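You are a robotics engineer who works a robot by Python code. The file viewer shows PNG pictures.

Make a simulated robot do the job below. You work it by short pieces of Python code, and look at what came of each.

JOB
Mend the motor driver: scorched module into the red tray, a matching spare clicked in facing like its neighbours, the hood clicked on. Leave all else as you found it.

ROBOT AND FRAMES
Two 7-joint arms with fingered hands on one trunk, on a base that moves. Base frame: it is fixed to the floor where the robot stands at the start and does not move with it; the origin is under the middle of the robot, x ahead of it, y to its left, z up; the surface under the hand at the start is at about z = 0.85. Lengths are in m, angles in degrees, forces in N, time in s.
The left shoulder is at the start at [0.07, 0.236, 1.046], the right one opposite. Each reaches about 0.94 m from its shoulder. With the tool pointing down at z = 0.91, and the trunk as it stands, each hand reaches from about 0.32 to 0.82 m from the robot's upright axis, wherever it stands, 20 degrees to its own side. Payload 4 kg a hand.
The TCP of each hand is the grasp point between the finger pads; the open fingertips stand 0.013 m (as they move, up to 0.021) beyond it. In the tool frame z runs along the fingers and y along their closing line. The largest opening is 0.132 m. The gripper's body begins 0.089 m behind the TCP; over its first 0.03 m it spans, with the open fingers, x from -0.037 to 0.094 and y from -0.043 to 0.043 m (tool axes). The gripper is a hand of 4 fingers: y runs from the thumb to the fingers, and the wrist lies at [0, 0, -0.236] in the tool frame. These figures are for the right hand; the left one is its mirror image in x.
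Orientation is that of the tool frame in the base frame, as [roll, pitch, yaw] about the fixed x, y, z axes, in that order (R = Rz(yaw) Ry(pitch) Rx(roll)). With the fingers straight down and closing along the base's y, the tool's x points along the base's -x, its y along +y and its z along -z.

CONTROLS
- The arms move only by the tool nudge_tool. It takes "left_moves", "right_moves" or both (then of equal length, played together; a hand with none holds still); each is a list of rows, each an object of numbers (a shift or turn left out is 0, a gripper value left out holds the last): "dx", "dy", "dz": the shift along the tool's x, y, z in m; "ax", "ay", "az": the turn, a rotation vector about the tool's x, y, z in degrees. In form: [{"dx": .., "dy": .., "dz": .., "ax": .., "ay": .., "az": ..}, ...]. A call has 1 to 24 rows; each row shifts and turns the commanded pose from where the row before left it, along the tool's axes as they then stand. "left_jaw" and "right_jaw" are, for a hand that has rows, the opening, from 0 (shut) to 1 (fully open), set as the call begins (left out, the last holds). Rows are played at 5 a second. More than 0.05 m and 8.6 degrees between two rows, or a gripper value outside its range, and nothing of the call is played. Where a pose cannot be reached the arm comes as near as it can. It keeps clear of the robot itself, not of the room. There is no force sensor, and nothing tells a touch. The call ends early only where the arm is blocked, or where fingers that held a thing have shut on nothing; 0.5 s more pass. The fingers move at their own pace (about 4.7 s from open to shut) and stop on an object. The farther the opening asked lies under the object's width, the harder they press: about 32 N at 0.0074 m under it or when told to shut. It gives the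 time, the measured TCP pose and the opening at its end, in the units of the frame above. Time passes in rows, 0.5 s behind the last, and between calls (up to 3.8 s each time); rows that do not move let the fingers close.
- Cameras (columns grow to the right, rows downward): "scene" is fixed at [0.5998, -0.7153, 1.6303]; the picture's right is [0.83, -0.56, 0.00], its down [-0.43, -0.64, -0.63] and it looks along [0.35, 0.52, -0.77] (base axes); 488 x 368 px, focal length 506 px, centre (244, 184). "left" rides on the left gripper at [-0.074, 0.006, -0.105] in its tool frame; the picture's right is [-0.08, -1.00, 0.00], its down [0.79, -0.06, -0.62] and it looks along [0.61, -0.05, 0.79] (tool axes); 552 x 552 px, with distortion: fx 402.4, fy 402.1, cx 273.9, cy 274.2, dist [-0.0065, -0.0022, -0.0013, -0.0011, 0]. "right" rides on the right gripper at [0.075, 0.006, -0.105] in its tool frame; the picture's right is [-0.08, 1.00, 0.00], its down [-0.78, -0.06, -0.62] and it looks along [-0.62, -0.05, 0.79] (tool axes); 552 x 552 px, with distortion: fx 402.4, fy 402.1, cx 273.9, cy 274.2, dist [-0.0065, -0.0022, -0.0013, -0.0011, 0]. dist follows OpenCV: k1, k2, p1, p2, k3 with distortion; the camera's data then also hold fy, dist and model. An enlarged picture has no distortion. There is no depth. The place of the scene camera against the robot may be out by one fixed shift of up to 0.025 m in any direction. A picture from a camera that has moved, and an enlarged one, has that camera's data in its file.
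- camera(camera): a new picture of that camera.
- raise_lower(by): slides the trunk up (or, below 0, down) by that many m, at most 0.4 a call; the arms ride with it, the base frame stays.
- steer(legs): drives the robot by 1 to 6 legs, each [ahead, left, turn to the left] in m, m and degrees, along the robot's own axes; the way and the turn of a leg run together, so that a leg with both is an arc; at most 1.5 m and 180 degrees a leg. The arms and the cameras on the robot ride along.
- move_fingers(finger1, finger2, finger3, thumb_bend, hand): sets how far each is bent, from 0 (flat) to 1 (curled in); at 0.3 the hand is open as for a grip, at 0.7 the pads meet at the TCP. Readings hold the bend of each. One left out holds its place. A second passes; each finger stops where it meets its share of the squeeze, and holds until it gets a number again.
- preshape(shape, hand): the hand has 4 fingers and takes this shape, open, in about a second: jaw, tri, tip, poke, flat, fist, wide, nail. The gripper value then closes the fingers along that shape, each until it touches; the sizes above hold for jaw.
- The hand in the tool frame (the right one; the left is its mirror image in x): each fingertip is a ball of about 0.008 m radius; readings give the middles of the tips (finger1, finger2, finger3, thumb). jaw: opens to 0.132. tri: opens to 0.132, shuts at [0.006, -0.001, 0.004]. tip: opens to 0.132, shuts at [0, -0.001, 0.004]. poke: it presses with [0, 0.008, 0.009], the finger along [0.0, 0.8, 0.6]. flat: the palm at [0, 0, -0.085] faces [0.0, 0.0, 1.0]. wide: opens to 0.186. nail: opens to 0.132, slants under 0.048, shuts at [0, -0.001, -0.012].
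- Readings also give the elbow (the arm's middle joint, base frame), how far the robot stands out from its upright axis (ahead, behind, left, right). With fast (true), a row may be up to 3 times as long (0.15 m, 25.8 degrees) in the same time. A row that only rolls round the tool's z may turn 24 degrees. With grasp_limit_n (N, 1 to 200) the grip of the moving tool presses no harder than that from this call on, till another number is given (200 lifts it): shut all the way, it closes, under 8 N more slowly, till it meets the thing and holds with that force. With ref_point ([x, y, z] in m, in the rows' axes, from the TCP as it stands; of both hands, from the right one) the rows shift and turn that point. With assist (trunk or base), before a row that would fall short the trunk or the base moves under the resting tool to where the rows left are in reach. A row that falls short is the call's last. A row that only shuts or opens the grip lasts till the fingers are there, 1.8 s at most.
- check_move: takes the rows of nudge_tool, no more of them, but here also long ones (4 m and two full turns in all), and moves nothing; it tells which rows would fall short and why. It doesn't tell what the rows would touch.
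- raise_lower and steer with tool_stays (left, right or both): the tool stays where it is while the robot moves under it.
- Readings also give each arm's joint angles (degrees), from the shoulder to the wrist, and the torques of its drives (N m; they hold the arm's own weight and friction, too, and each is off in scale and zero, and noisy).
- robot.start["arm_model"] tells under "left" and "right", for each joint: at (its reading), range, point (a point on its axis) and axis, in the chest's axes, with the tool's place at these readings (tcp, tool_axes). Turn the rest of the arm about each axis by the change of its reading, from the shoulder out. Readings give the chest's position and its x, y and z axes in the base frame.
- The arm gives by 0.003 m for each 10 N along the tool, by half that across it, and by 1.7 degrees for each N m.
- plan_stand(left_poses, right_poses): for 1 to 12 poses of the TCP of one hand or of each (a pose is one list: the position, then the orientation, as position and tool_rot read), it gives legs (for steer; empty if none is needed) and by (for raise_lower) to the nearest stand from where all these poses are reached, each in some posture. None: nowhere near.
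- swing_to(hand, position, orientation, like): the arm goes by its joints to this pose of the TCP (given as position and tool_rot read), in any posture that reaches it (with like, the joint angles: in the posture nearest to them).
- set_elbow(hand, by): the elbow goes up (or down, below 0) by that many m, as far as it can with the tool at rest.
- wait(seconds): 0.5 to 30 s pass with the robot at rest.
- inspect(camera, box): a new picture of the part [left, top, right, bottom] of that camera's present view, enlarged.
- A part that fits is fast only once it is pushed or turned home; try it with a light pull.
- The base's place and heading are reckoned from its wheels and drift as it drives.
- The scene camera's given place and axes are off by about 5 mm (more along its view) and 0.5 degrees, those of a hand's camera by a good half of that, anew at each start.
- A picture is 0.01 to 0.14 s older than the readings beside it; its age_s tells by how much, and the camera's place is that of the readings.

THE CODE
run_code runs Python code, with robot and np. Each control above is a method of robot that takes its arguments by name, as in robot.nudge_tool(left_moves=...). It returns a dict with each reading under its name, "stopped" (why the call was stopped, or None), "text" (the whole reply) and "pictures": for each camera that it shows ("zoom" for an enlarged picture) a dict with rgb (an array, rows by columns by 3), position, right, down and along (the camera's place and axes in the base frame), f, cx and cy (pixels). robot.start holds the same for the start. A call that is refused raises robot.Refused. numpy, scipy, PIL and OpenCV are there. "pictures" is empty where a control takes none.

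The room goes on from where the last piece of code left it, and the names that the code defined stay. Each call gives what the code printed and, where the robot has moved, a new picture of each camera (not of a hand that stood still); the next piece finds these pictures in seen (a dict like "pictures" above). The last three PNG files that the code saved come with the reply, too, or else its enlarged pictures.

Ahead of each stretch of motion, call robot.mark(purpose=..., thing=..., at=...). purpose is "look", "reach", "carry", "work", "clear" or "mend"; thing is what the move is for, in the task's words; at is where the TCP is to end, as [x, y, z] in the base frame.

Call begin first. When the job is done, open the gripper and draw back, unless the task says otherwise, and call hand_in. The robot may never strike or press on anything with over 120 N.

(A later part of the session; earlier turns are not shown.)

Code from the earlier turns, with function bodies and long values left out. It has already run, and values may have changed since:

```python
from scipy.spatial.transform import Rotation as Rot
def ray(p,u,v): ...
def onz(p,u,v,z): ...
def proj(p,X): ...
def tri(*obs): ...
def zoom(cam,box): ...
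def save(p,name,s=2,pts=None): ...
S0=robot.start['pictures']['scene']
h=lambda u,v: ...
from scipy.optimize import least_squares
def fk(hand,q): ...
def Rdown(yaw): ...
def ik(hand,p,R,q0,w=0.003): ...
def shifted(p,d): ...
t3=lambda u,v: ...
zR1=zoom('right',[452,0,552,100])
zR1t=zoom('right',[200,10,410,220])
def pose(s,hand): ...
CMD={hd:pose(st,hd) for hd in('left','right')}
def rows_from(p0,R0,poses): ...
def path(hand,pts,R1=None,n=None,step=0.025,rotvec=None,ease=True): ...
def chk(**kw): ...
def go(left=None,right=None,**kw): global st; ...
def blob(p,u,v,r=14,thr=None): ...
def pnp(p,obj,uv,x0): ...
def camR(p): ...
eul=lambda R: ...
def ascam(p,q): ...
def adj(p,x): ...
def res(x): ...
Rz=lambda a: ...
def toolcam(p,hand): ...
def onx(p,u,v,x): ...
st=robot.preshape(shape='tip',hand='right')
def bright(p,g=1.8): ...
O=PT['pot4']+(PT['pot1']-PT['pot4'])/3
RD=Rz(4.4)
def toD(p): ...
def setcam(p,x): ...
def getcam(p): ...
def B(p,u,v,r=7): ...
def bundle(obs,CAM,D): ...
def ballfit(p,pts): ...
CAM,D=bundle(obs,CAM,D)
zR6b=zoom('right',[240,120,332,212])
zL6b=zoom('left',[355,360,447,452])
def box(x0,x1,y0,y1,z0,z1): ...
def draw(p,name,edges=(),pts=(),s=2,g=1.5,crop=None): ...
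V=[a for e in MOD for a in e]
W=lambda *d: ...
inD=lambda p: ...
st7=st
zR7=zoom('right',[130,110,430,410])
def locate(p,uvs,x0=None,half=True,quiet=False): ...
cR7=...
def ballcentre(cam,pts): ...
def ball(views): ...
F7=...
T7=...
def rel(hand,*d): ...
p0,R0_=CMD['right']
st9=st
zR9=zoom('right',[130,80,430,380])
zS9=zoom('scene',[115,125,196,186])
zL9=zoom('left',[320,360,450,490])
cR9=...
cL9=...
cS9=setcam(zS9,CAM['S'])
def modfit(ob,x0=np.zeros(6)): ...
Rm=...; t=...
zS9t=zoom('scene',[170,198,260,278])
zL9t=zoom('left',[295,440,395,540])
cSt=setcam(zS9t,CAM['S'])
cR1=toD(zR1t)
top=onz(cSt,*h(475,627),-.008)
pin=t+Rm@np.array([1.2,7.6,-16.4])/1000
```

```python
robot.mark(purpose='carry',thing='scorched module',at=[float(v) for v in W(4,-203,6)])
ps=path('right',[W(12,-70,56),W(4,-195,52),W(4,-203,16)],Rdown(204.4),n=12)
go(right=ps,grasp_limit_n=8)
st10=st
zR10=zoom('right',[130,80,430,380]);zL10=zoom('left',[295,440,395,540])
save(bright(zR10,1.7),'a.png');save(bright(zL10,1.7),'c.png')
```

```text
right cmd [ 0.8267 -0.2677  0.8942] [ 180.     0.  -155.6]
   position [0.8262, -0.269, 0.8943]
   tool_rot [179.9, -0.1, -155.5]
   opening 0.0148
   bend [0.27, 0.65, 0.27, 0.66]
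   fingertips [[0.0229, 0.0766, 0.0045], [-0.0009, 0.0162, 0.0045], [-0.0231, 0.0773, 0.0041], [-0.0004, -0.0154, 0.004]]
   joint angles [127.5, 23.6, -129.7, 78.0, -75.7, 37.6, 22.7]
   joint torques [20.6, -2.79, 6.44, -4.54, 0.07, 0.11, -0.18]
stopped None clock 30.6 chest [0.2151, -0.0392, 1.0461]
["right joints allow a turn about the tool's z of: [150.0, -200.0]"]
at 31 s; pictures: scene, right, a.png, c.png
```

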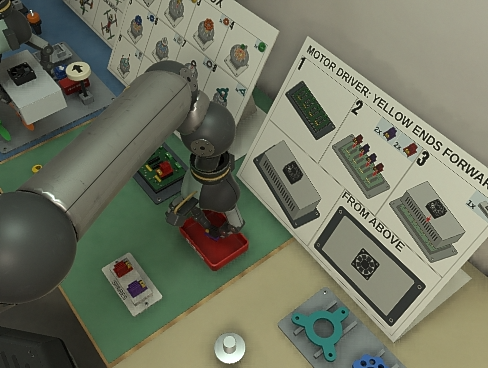

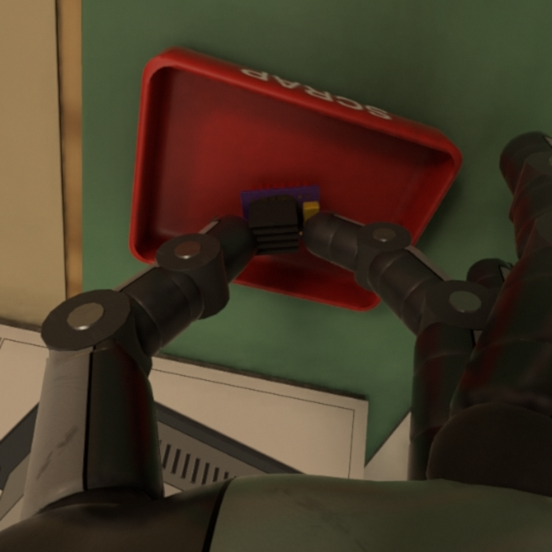

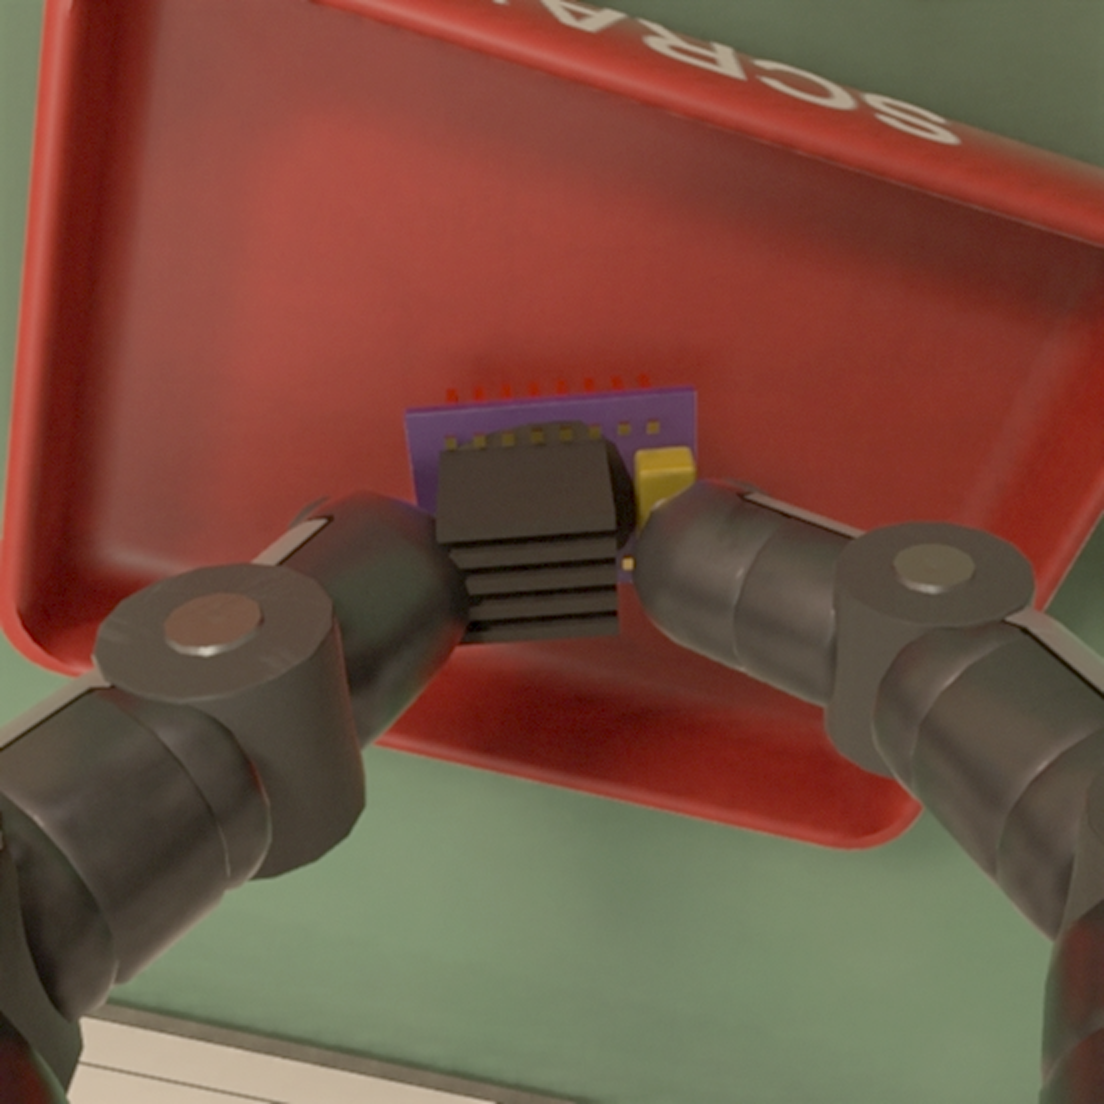

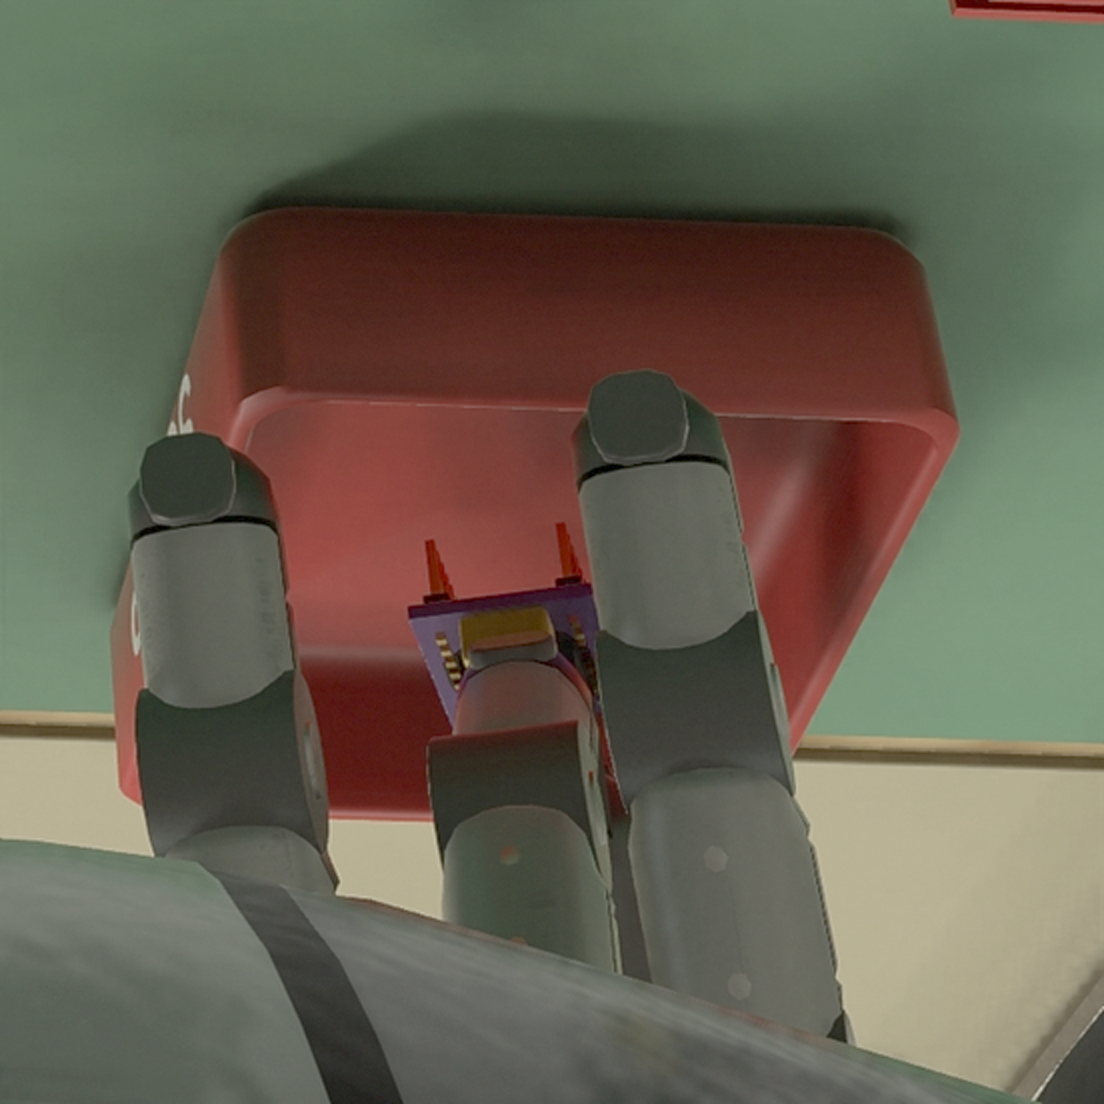

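```python
# hand frame H: D axes as at the socket heading, origin at the true TCP (from the triangulated tips in picture 7)
tips7=np.array(st7['right_fingertips'])
RT=RD.T@Rdown(-85.6)
TCP7=((F7[0][:3]-RT@tips7[1])+(T7[0][:3]-RT@tips7[3]))/2;print(1000*TCP7)
xH=getcam(cR7);xH[:3]-=TCP7
inH=lambda p:setcam(p,xH)
def centroid(p,u,v,r=5,fn=None):
    u,v=h(u,v);u0,v0=int(round(u)),int(round(v));w=p['rgb'][v0-r:v0+r+1,u0-r:u0+r+1].astype(float)
    g=w[...,1]-w[...,2] if fn is None else fn(w)
    m=np.clip(g-(g.max()+np.median(g))/2,0,None);yy,xx=np.mgrid[-r:r+1,-r:r+1]
    return (2*(u0+(m*xx).sum()/m.sum())+.5,2*(v0+(m*yy).sum()/m.sum())+.5)
c6=setcam(zR6b,CAM['R6'])
print([np.round(1000*onz(c6,*h(*uv),-.0048),2) for uv in[(317,340),(356,827),(728,313),(742,803)]])
print([np.round(1000*tri((c6,*h(*a)),(cR7,*h(*centroid(zR7,*b))))[0],2) for a,b in[((317,340),(660,260)),((356,827),(476,269)),((728,313),(661,386))]])
c=inH(zR10)
t,Rm=modfit([(c,(-3,-10.5,-5.5),(697,391)),(c,(25,-10.5,-5.5),(405,413)),(c,(6,-6.5,9.6),(616,529)),(c,(22,-6.5,9.6),(437,541)),(c,(6,6.5,9.6),(620,634)),(c,(1.25,-7.6,-4.8),(653,427)),(c,(20.75,-7.6,-4.8),(450,443)),(c,(1.25,-7.6,-16.4),(643,377)),(c,(20.75,-7.6,-16.4),(452,392))],np.r_[-.014,0,-.012,0,0,0])
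for i in(1,3):print(i,'tip in module frame',np.round(1000*Rm.T@(RT@np.array(st10['right_fingertips'][i])-t),2))
c=inH(zR9)
t9,R9=modfit([(c,(-3,-10.5,-5.5),(716,386)),(c,(25,-10.5,-5.5),(440,444)),(c,(6,-6.5,9.6),(693,517)),(c,(22,-6.5,9.6),(522,556)),(c,(1.25,-7.6,-4.8),(679,423)),(c,(20.75,-7.6,-4.8),(487,467)),(c,(1.25,-7.6,-16.4),(634,378)),(c,(20.75,-7.6,-16.4),(452,419))],np.r_[-.014,0,-.012,0,0,0])
for i in(1,3):print(i,'tip in module frame',np.round(1000*R9.T@(RT@np.array(st9['right_fingertips'][i])-t9),2))
z=zoom('right',[220,165,350,295]);draw(inH(z),'a.png',pts=[t+Rm@v for v in V],g=2)
z=zoom('scene',[175,205,256,266]);save(bright(z,1.8),'b.png')
```

```text
[13.5877 -0.4681 29.0943]
[array([ 1.33, -7.55, -4.8 ]), array([20.98, -7.64, -4.8 ]), array([ 1.35,  7.68, -4.8 ]), array([20.98,  7.62, -4.8 ])]
[array([ 1.08, -7.56, -4.28]), array([20.51, -7.6 , -3.86]), array([ 1.18,  7.46, -5.2 ])]
module t [-12.44  -0.91 -12.56] rpy [-2.34 -2.2   0.43] rms 1.46 max 2.65
1 tip in module frame [-3.44  1.51  8.27]
3 tip in module frame [28.15  0.8   7.53]
module t [-16.23  -0.89 -13.68] rpy [ -0.29 -19.03   0.12] rms 0.64 max 1.34
1 tip in module frame [-0.97  0.86  7.51]
3 tip in module frame [27.5   0.61  5.73]
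at 31 s; pictures: a.png, b.png
```

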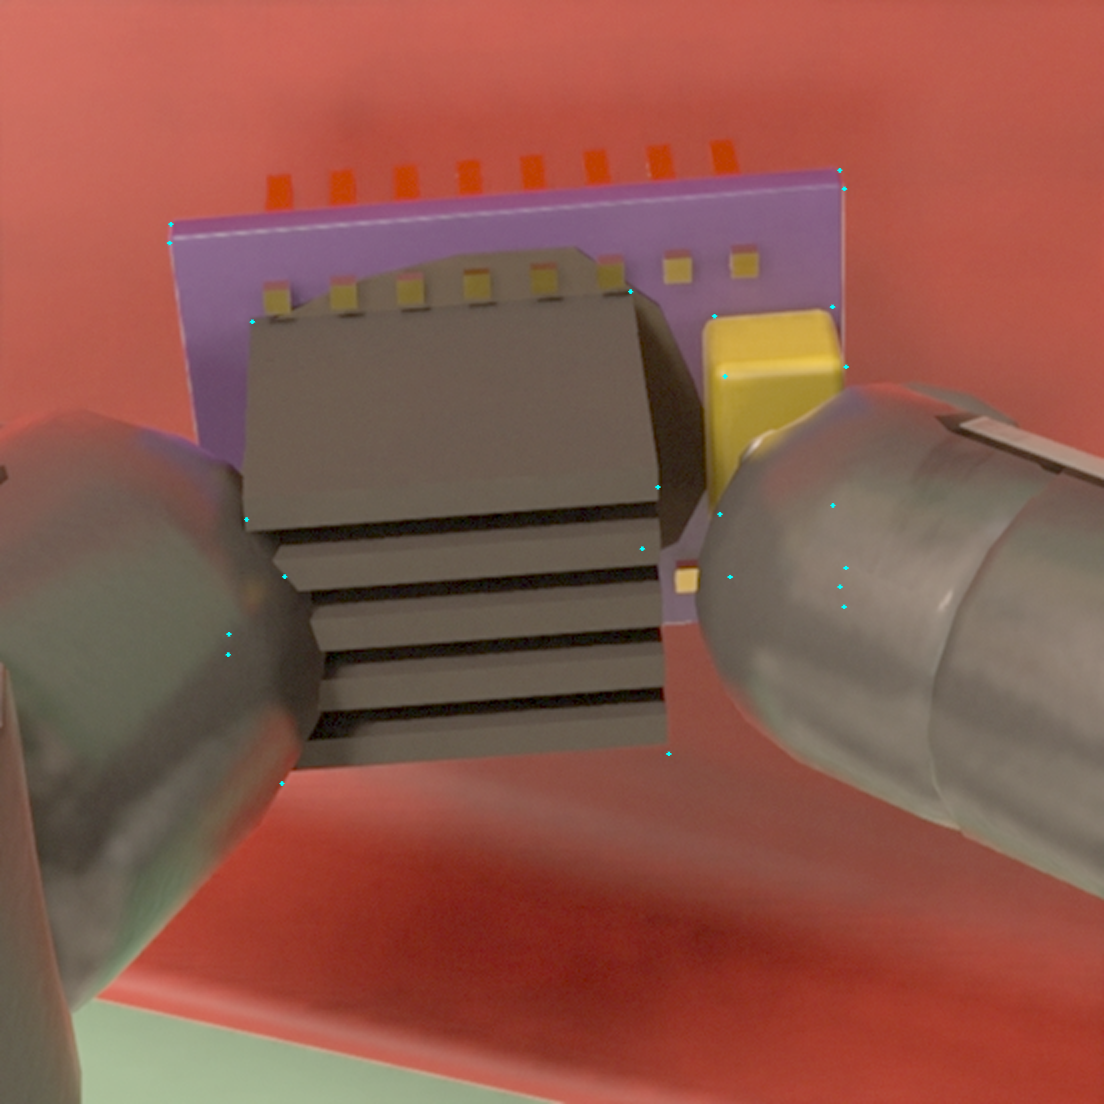

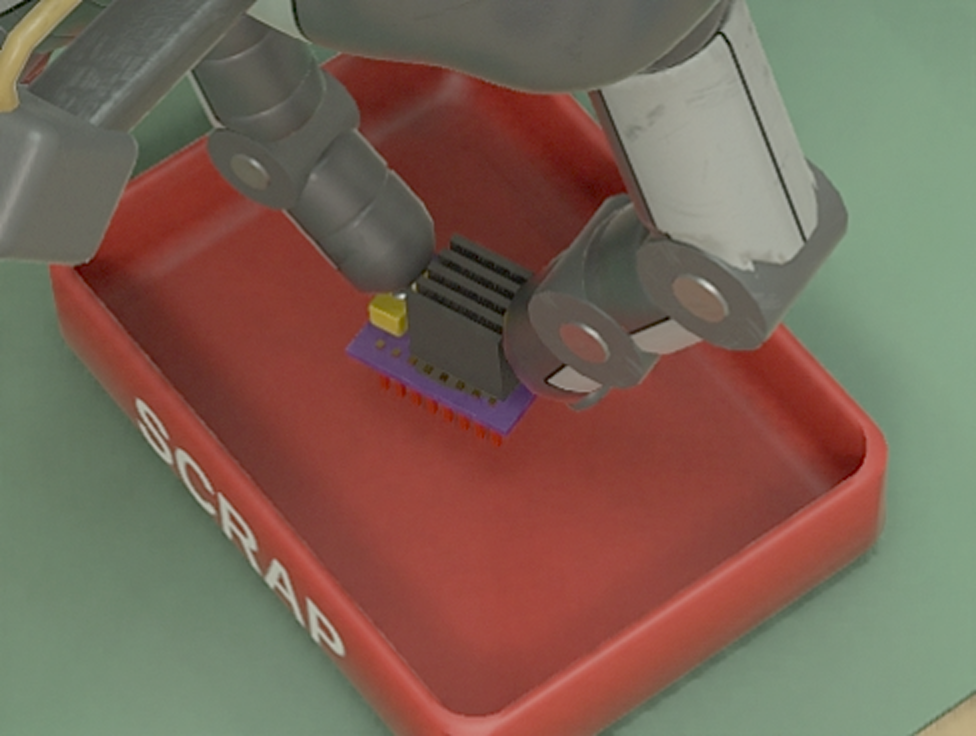

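```python
print('pcb corner',tri((setcam(z,CAM['S']),*h(346,349)),(setcam(zL10,getcam(cL9)),*h(410,617))))
go(right=path('right',[rel('right',-1,4,-9.5)],n=3))
robot.mark(purpose='clear',thing='scorched module',at=[float(v) for v in rel('right',0,0,30)])
go(right=[CMD['right']],right_jaw=0.026/0.132);
```

```text
pcb corner (array([-0.0134, -0.1997, -0.006 ]), [0.00023827871664183338, 0.0002382787166418307])
right cmd [ 0.8254 -0.2638  0.8847] [ 180.     0.  -155.6]
   position [0.8238, -0.2652, 0.884]
   tool_rot [-180.0, -0.1, -155.5]
   opening 0.0148
   bend [0.27, 0.65, 0.27, 0.66]
   fingertips [[0.0229, 0.0766, 0.0045], [-0.0009, 0.0162, 0.0045], [-0.0231, 0.0773, 0.0041], [-0.0004, -0.0154, 0.004]]
   joint angles [126.6, 24.0, -129.0, 79.2, -75.0, 36.3, 24.2]
   joint torques [20.92, -1.83, 6.56, -4.13, 0.14, 0.0, -0.17]
stopped None clock 31.6 chest [0.2151, -0.0393, 1.0461]
["right joints allow a turn about the tool's z of: [150.0, -200.0]"]
right cmd [ 0.8254 -0.2638  0.8847] [ 180.     0.  -155.6]
   position [0.8237, -0.2653, 0.884]
   tool_rot [-180.0, -0.1, -155.5]
   opening 0.0258
   bend [0.04, 0.62, 0.04, 0.62]
   fingertips [[0.0231, 0.0992, -0.0089], [-0.0004, 0.0208, 0.0044], [-0.0229, 0.0984, -0.0086], [0.0002, -0.0225, 0.0039]]
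   joint angles [126.6, 24.0, -129.0, 79.2, -75.0, 36.3, 24.2]
   joint torques [21.1, -2.52, 6.59, -4.32, 0.1, 0.08, -0.13]
stopped None clock 33.1 chest [0.2151, -0.0393, 1.0461]
["right joints allow a turn about the tool's z of: [150.0, -200.0]"]
at 33 s; pictures: scene, right
```

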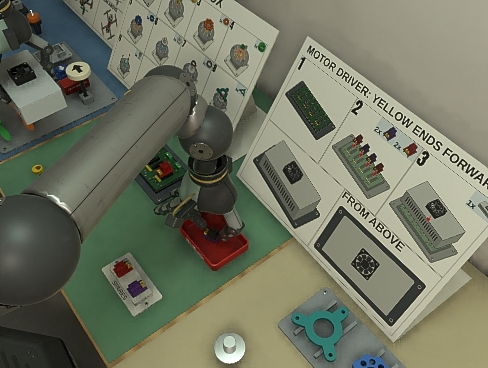

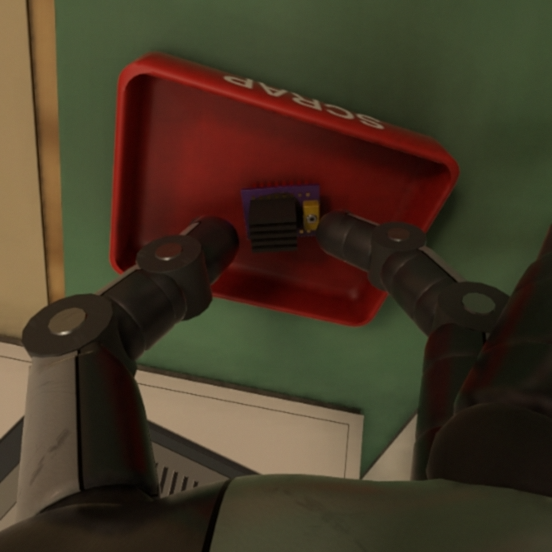

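```python
robot.mark(purpose='reach',thing='matching spare',at=[float(v) for v in W(-159,-210,8)])
ps=path('right',[rel('right',0,0,40),W(-40,-203,56),W(-150,-210,56),W(-159,-210,27)],Rdown(94.4),n=15,ease=False)
chk(right=ps)
go(right=ps)
st11=st
zR11=zoom('right',[130,60,430,360]);zS11=zoom('scene',[92,252,173,313]);zL11=zoom('left',[165,435,275,545])
save(bright(zR11,1.3),'a.png');save(bright(zS11,1.3),'b.png');save(bright(zL11,1.5),'c.png')
```

```text
every row is in reach
right fingertips at the last pose, as now bent (base frame): [[0.761, -0.258, 0.914], [0.685, -0.287, 0.899], [0.764, -0.304, 0.914], [0.641, -0.291, 0.9]]
right cmd [ 0.6647 -0.2872  0.9052] [180.    0.   94.4]
   position [0.6645, -0.2881, 0.9042]
   tool_rot [179.8, 0.0, 94.5]
   opening 0.0258
   bend [0.05, 0.62, 0.02, 0.62]
   fingertips [[0.0228, 0.0972, -0.0071], [-0.0004, 0.0208, 0.0044], [-0.0234, 0.1014, -0.0111], [0.0002, -0.0225, 0.0039]]
   joint angles [142.1, 44.7, -125.3, 119.2, -77.0, 32.1, 152.6]
   joint torques [14.01, -6.45, 7.23, -4.07, 0.2, 0.08, -0.17]
stopped None clock 36.6 chest [0.2135, -0.0401, 1.0474]
["right joints allow a turn about the tool's z of: [20.0, -320.0]"]
at 37 s; pictures: scene, right, a.png, b.png, c.png
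```

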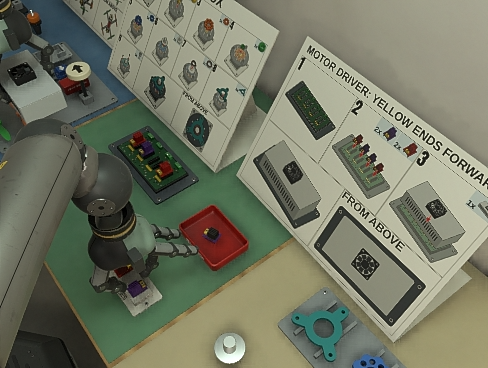

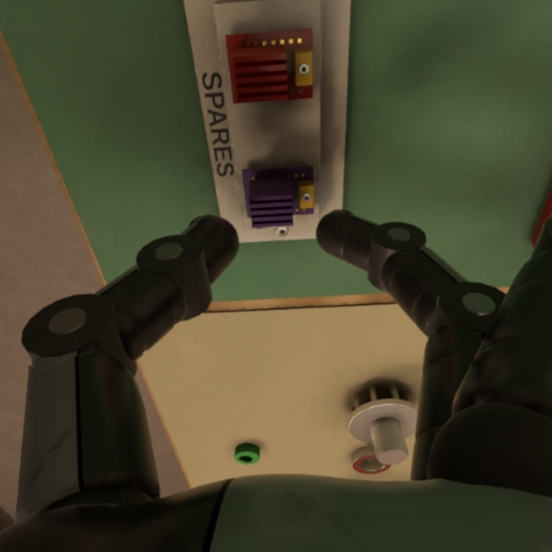

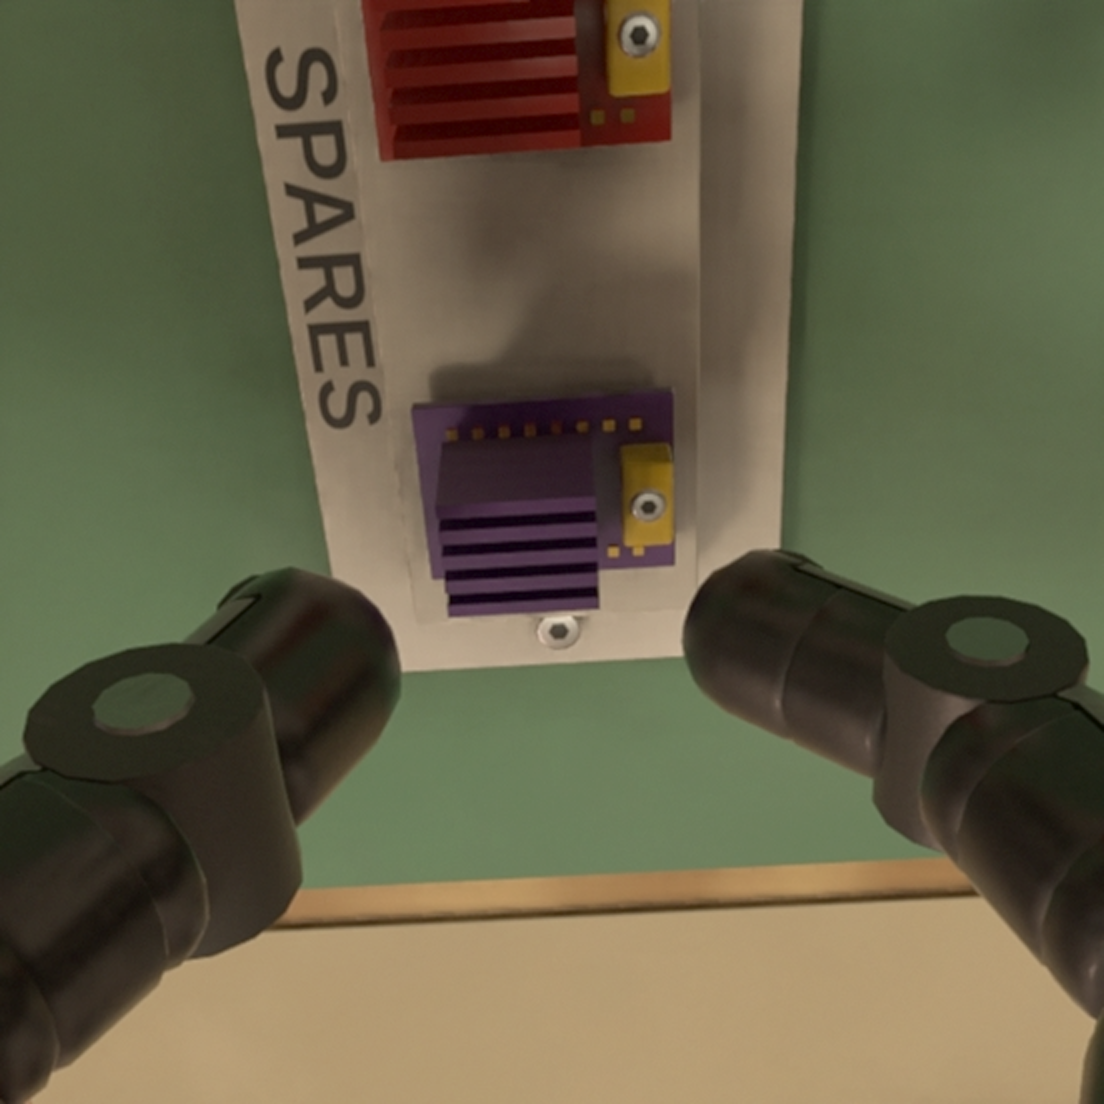

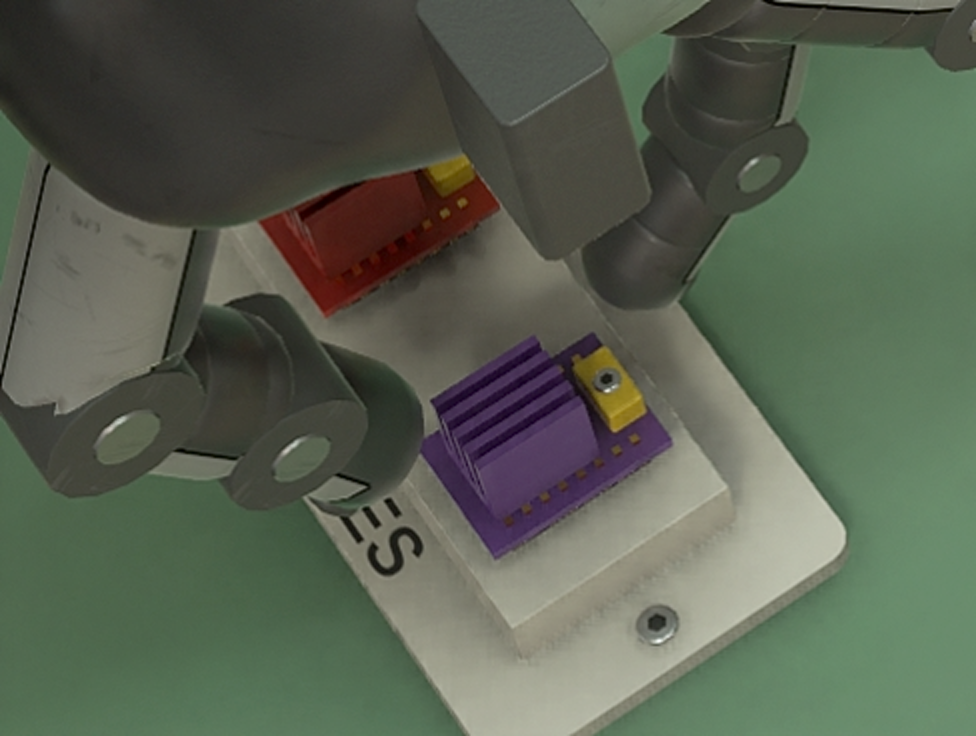

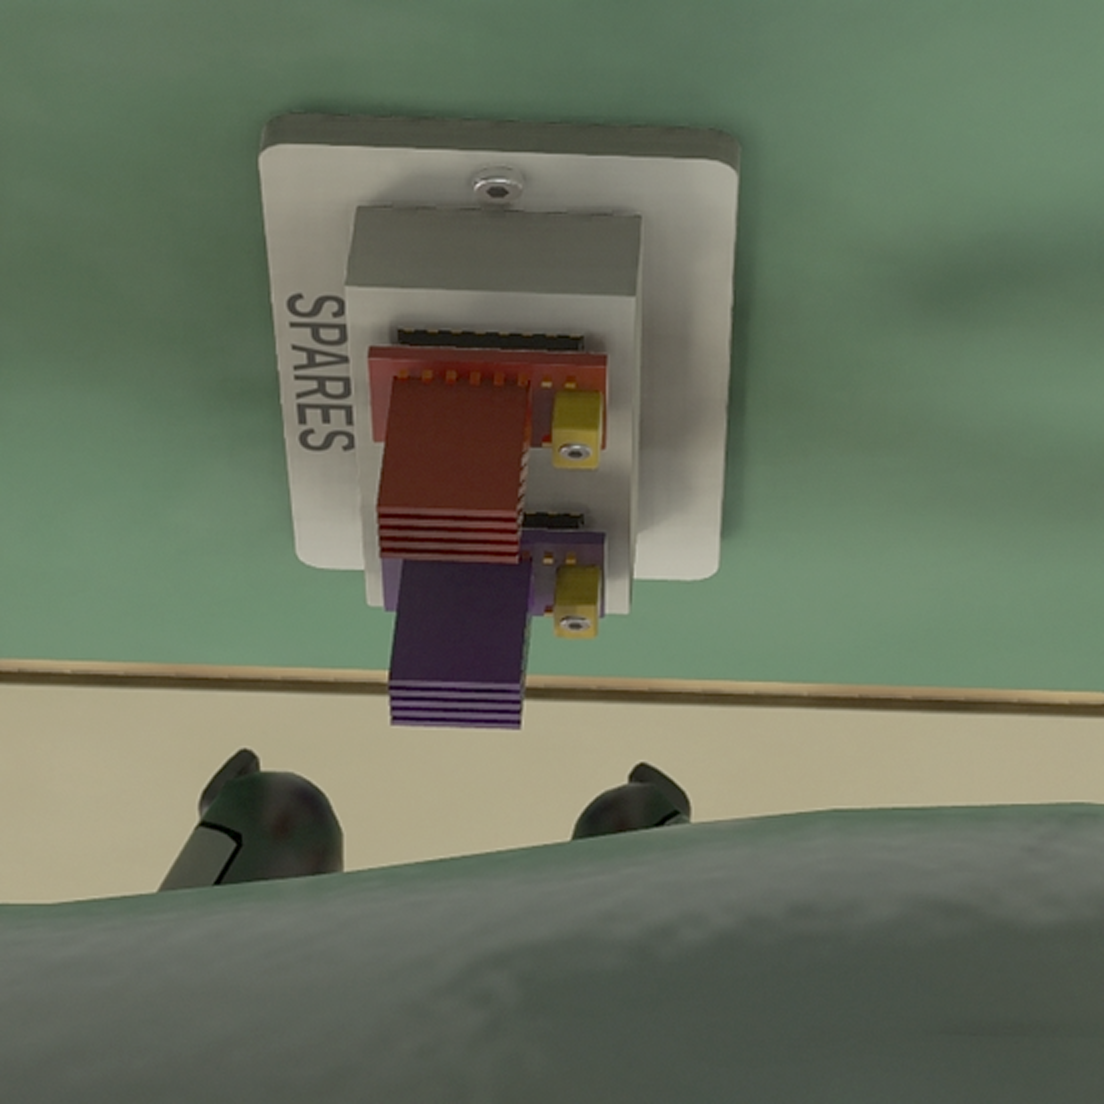

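```python
cL6=setcam(zL6b,CAM['L6'])
T=lambda *o:np.round(1000*tri(*[(c,*h(*uv)) for c,uv in o])[0],2)
print('hs -x -y',T((c6,(352,613)),(cR7,(620,337)),(cL6,(431,742))))
print('hs +x -y',T((c6,(383,1021)),(cR7,(462,344)),(cL6,(637,746))))
print('hs -x +y',T((c6,(718,592)),(cR7,(623,447)),(cL6,(476,645))))
print('hs +x +y',T((c6,(733,1001)),(cR7,(473,452)),(cL6,(686,650))))
print('pcb -x -y',T((c6,(231,227)),(cR7,(698,229)),(cL6,(262,591))))
print('pcb +x -y',T((c6,(294,915)),(cR7,(435,243))))
print('pad',T((c6,(728,313)),(cR7,(661,386)),(cL6,(373,468))))
def modpts(c,**k):
    M=dict(pot=(0,0,0),pcbFm=(-3,-10.5,-5.5),pcbBm=(25,-10.5,-5.5),pcbFp=(-3,10.5,-5.5),pcbBp=(25,10.5,-5.5),hsFm=(6,-6.5,9.6),hsBm=(22,-6.5,9.6),hsFp=(6,6.5,9.6),hsBp=(22,6.5,9.6),
      pad1m=(1.2,-7.6,-4.6),pad2m=(4,-7.6,-4.6),pad8m=(20.8,-7.6,-4.6),pad1p=(1.2,7.6,-4.6),pad2p=(4,7.6,-4.6),pad8p=(20.8,7.6,-4.6),pin1m=(1.2,-7.6,-16.3),pin8m=(20.8,-7.6,-16.3),pin1p=(1.2,7.6,-16.3),pin8p=(20.8,7.6,-16.3),
      lowFp=(-3,10.5,-7.1),lowBp=(25,10.5,-7.1),lowFm=(-3,-10.5,-7.1),lowBm=(25,-10.5,-7.1),redpot=(0,-46,0),screw=(11,26.1,-17.4))
    return [(c,M[n],uv) for n,uv in k.items()]
c=inH(zR11)
t,Rm=modfit(modpts(c,pot=(648,507),pcbFm=(674,394),pcbBm=(412,409),pcbFp=(675,565),pcbBp=(432,578),hsFm=(597,499),hsBm=(437,508),hsFp=(599,608),hsBp=(449,616),pad1m=(635,424),pad8m=(451,434),pad2p=(613,552),redpot=(639,35),screw=(559,632)),np.r_[-.014,0,-.03,0,0,0])
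print('TCP in module frame',-1000*Rm.T@t)
cS=setcam(zS11,CAM['S'])
print(1000*onz(cS,*h(606,379),-.0072),1000*onz(cS,*h(656,623),-.0246))
```

```text
hs -x -y [ 5.79 -6.29 10.05]
hs +x -y [21.78 -6.31  9.76]
hs -x +y [5.87 6.56 9.94]
hs +x +y [21.84  6.57  9.63]
pcb -x -y [ -3.05 -10.36  -5.13]
pcb +x -y [ 24.7  -10.48  -5.07]
pad [ 1.08  7.68 -4.29]
module t [-11.37  -0.71 -31.56] rpy [-0.35 -0.46  0.15] rms 0.64 max 1.24
TCP in module frame [11.6221  0.4886 31.4706]
[-148.4425 -216.4605   -7.2   ] [-159.329  -242.7459  -24.6   ]
at 37 s; pictures: none, as the robot has not moved
```

```python
def modpts(c,**k):
    M=dict(pot=(0,0,0),redpot=(0,-46,0),screw=(10.9,26.1,-17.4))
    for s_,y in(('m',-1),('p',1)):
        M.update({'pcbF'+s_:(-3.1,10.5*y,-5.2),'pcbB'+s_:(24.85,10.5*y,-5.2),'hsF'+s_:(5.85,6.45*y,9.85),'hsB'+s_:(21.85,6.45*y,9.85),'pad1'+s_:(1.1,7.6*y,-4.3),'pad2'+s_:(3.9,7.6*y,-4.3),'pad8'+s_:(20.7,7.6*y,-4.3),
          'pin1'+s_:(1.1,7.6*y,-16.1),'pin8'+s_:(20.7,7.6*y,-16.1),'lowF'+s_:(-3.1,10.5*y,-6.8),'lowB'+s_:(24.85,10.5*y,-6.8)})
    return [(c,M[n],uv) for n,uv in k.items()]
MOD=box(5.85,21.85,-6.45,6.45,-5.2,9.85)+box(-3.1,24.85,-10.5,10.5,-6.8,-5.2);V=[a for e in MOD for a in e]+[np.array([1.1+2.8*i,y,z])/1000 for i in range(8) for y in(-7.6,7.6) for z in(-4.3,-16.1)]
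go(right=path('right',[rel('right',-1.3,0.7,-19.6)],n=4))
go(right=[CMD['right']],right_jaw=0.0,grasp_limit_n=7)
st12=st
zR12=zoom('right',[200,140,370,310]);zS12=zoom('scene',[92,252,173,313]);zL12=zoom('left',[165,435,275,545])
save(bright(zR12,1.6),'a.png');save(bright(zS12,1.3),'b.png');save(bright(zL12,1.5),'c.png')
```

```text
right cmd [ 0.6633 -0.2866  0.8856] [180.    0.   94.4]
   position [0.6631, -0.2877, 0.8846]
   tool_rot [179.8, -0.1, 94.7]
   opening 0.0259
   bend [0.02, 0.62, 0.02, 0.62]
   fingertips [[0.0229, 0.1015, -0.0096], [-0.0004, 0.0208, 0.0044], [-0.0234, 0.1014, -0.0111], [0.0002, -0.0225, 0.0039]]
   joint angles [140.7, 45.0, -126.7, 120.7, -74.6, 29.7, 154.0]
   joint torques [13.61, -6.53, 7.28, -4.0, 0.18, -0.04, -0.18]
stopped None clock 37.9 chest [0.2134, -0.04, 1.0472]
["right joints allow a turn about the tool's z of: [20.0, -330.0]"]
right cmd [ 0.6633 -0.2866  0.8856] [180.    0.   94.4]
   position [0.6634, -0.2874, 0.8856]
   tool_rot [179.7, -0.1, 94.7]
   opening 0.0166
   bend [0.12, 0.64, 0.13, 0.66]
   fingertips [[0.0232, 0.0929, -0.0034], [-0.0006, 0.0181, 0.005], [-0.0233, 0.091, -0.0014], [0.0005, -0.0153, 0.0031]]
   joint angles [140.7, 45.1, -126.7, 120.7, -74.6, 29.7, 154.0]
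   joint torques [13.48, -5.47, 6.62, -2.47, -0.05, 0.41, -0.1]
stopped None clock 39.2 chest [0.2136, -0.0399, 1.0472]
["right joints allow a turn about the tool's z of: [20.0, -330.0]"]
at 39 s; pictures: scene, right, a.png, b.png, c.png
```

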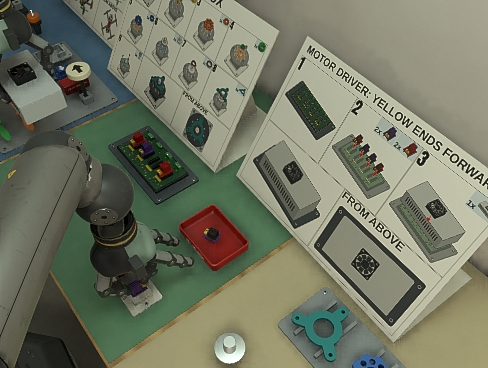

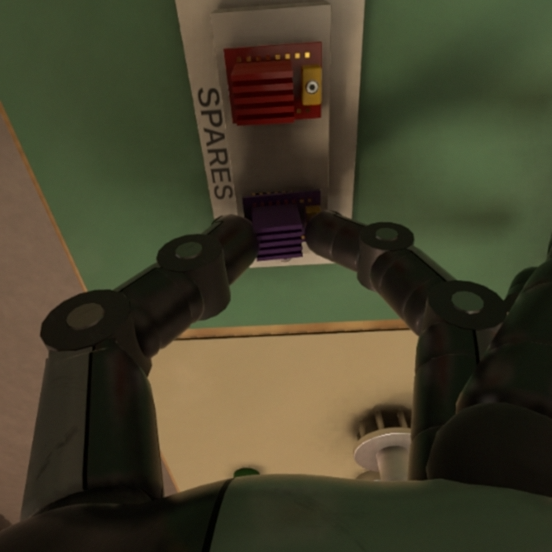

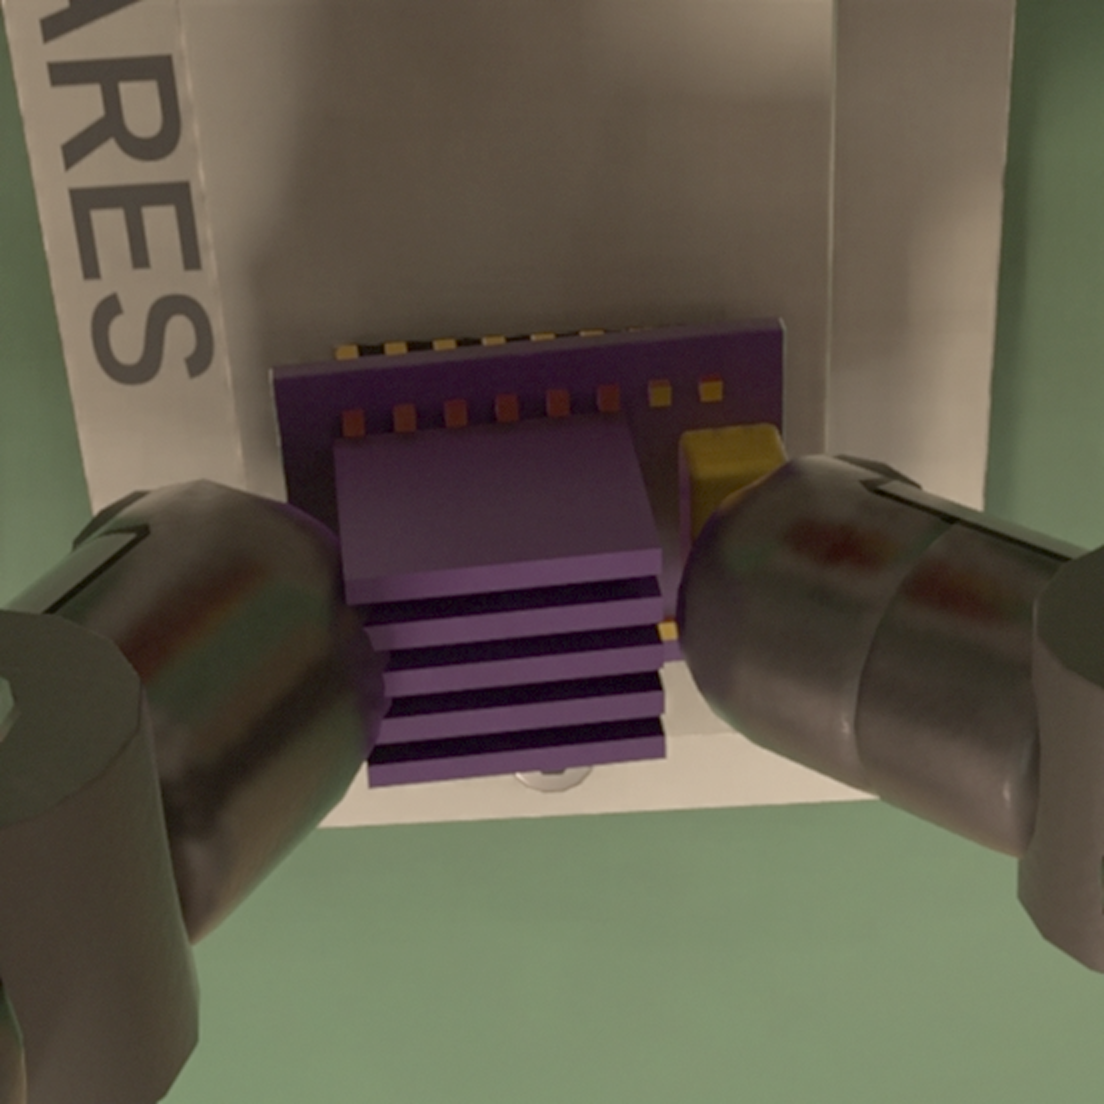

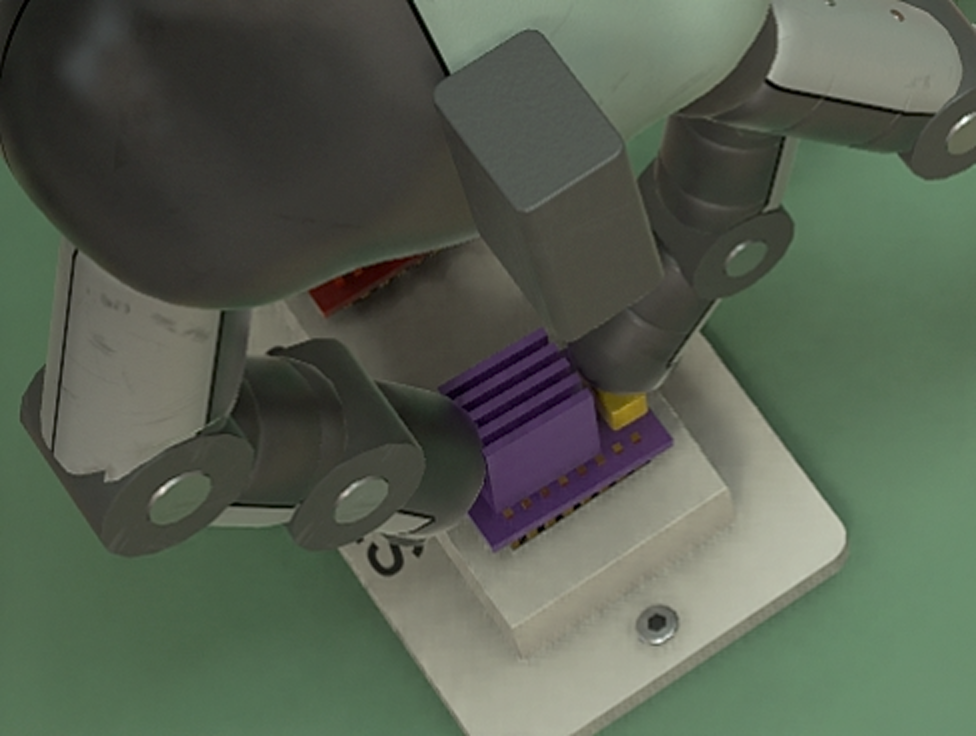

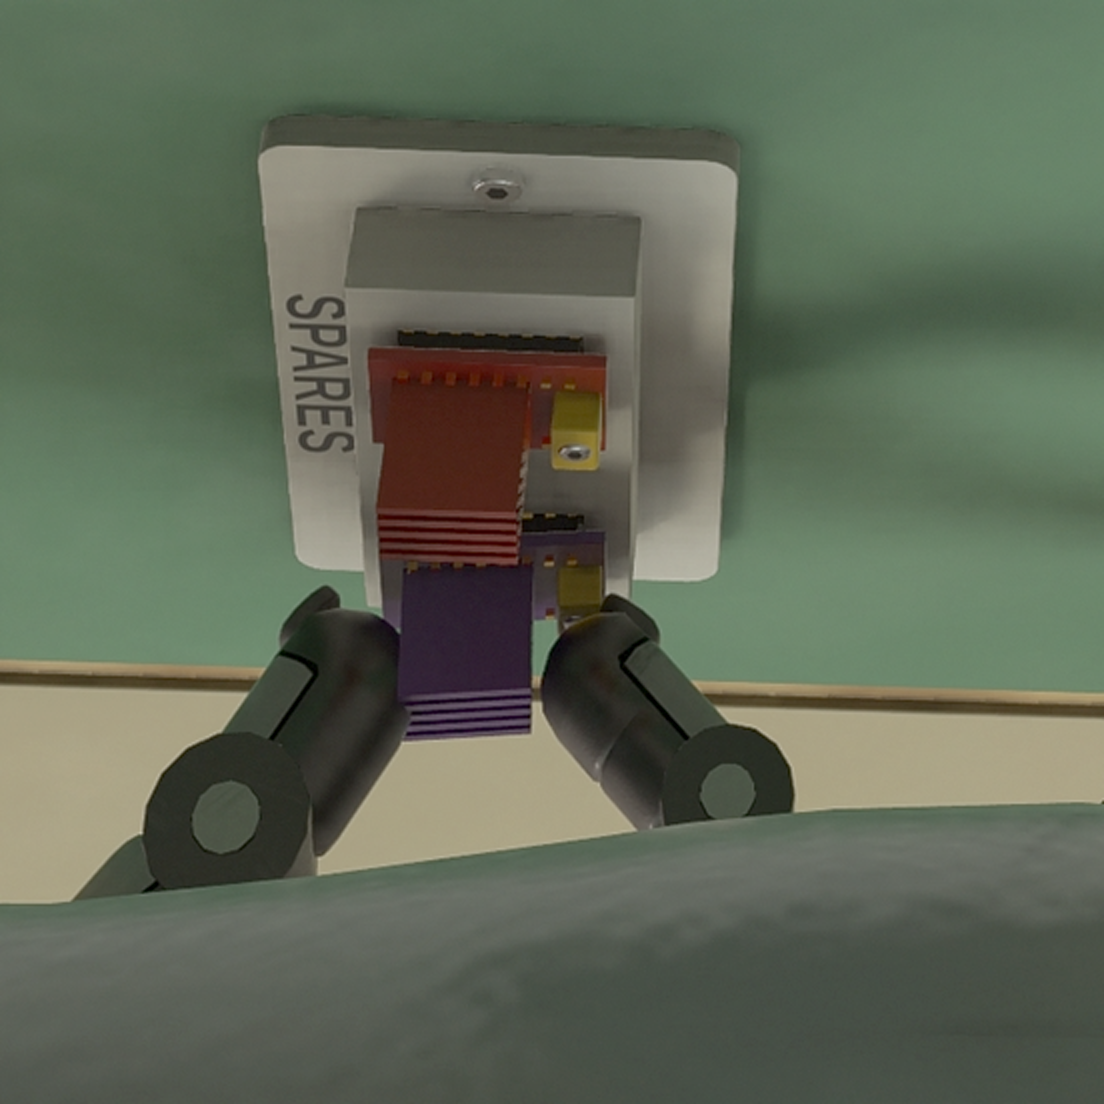

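```python
robot.mark(purpose='carry',thing='matching spare',at=[float(v) for v in W(15.5,6.3,16)])
p0,R0_=CMD['right']
go(right=[(p0+[0,0,d],R0_) for d in(0.0015,0.0035,0.006,0.009,0.014,0.021,0.030)])
st13=st
zR13=zoom('right',[200,140,370,310]);zS13=zoom('scene',[85,245,166,306]);zL13=zoom('left',[165,435,275,545])
save(bright(zR13,1.6),'a.png');save(bright(zS13,1.3),'b.png');save(bright(zL13,1.5),'c.png')
```

```text
right cmd [ 0.6633 -0.2866  0.9156] [180.    0.   94.4]
   position [0.6627, -0.2884, 0.9138]
   tool_rot [179.8, -0.1, 94.7]
   opening 0.016
   bend [0.26, 0.65, 0.14, 0.66]
   fingertips [[0.0232, 0.0785, 0.0036], [-0.0006, 0.0181, 0.005], [-0.0231, 0.089, -0.0008], [0.0005, -0.0153, 0.0031]]
   joint angles [143.2, 44.5, -125.2, 118.8, -77.6, 33.5, 152.1]
   joint torques [14.51, -6.48, 7.52, -4.27, 0.07, 0.04, -0.18]
stopped None clock 41.1 chest [0.2134, -0.04, 1.0472]
["right joints allow a turn about the tool's z of: [20.0, -320.0]"]
at 41 s; pictures: scene, right, a.png, b.png, c.png
```

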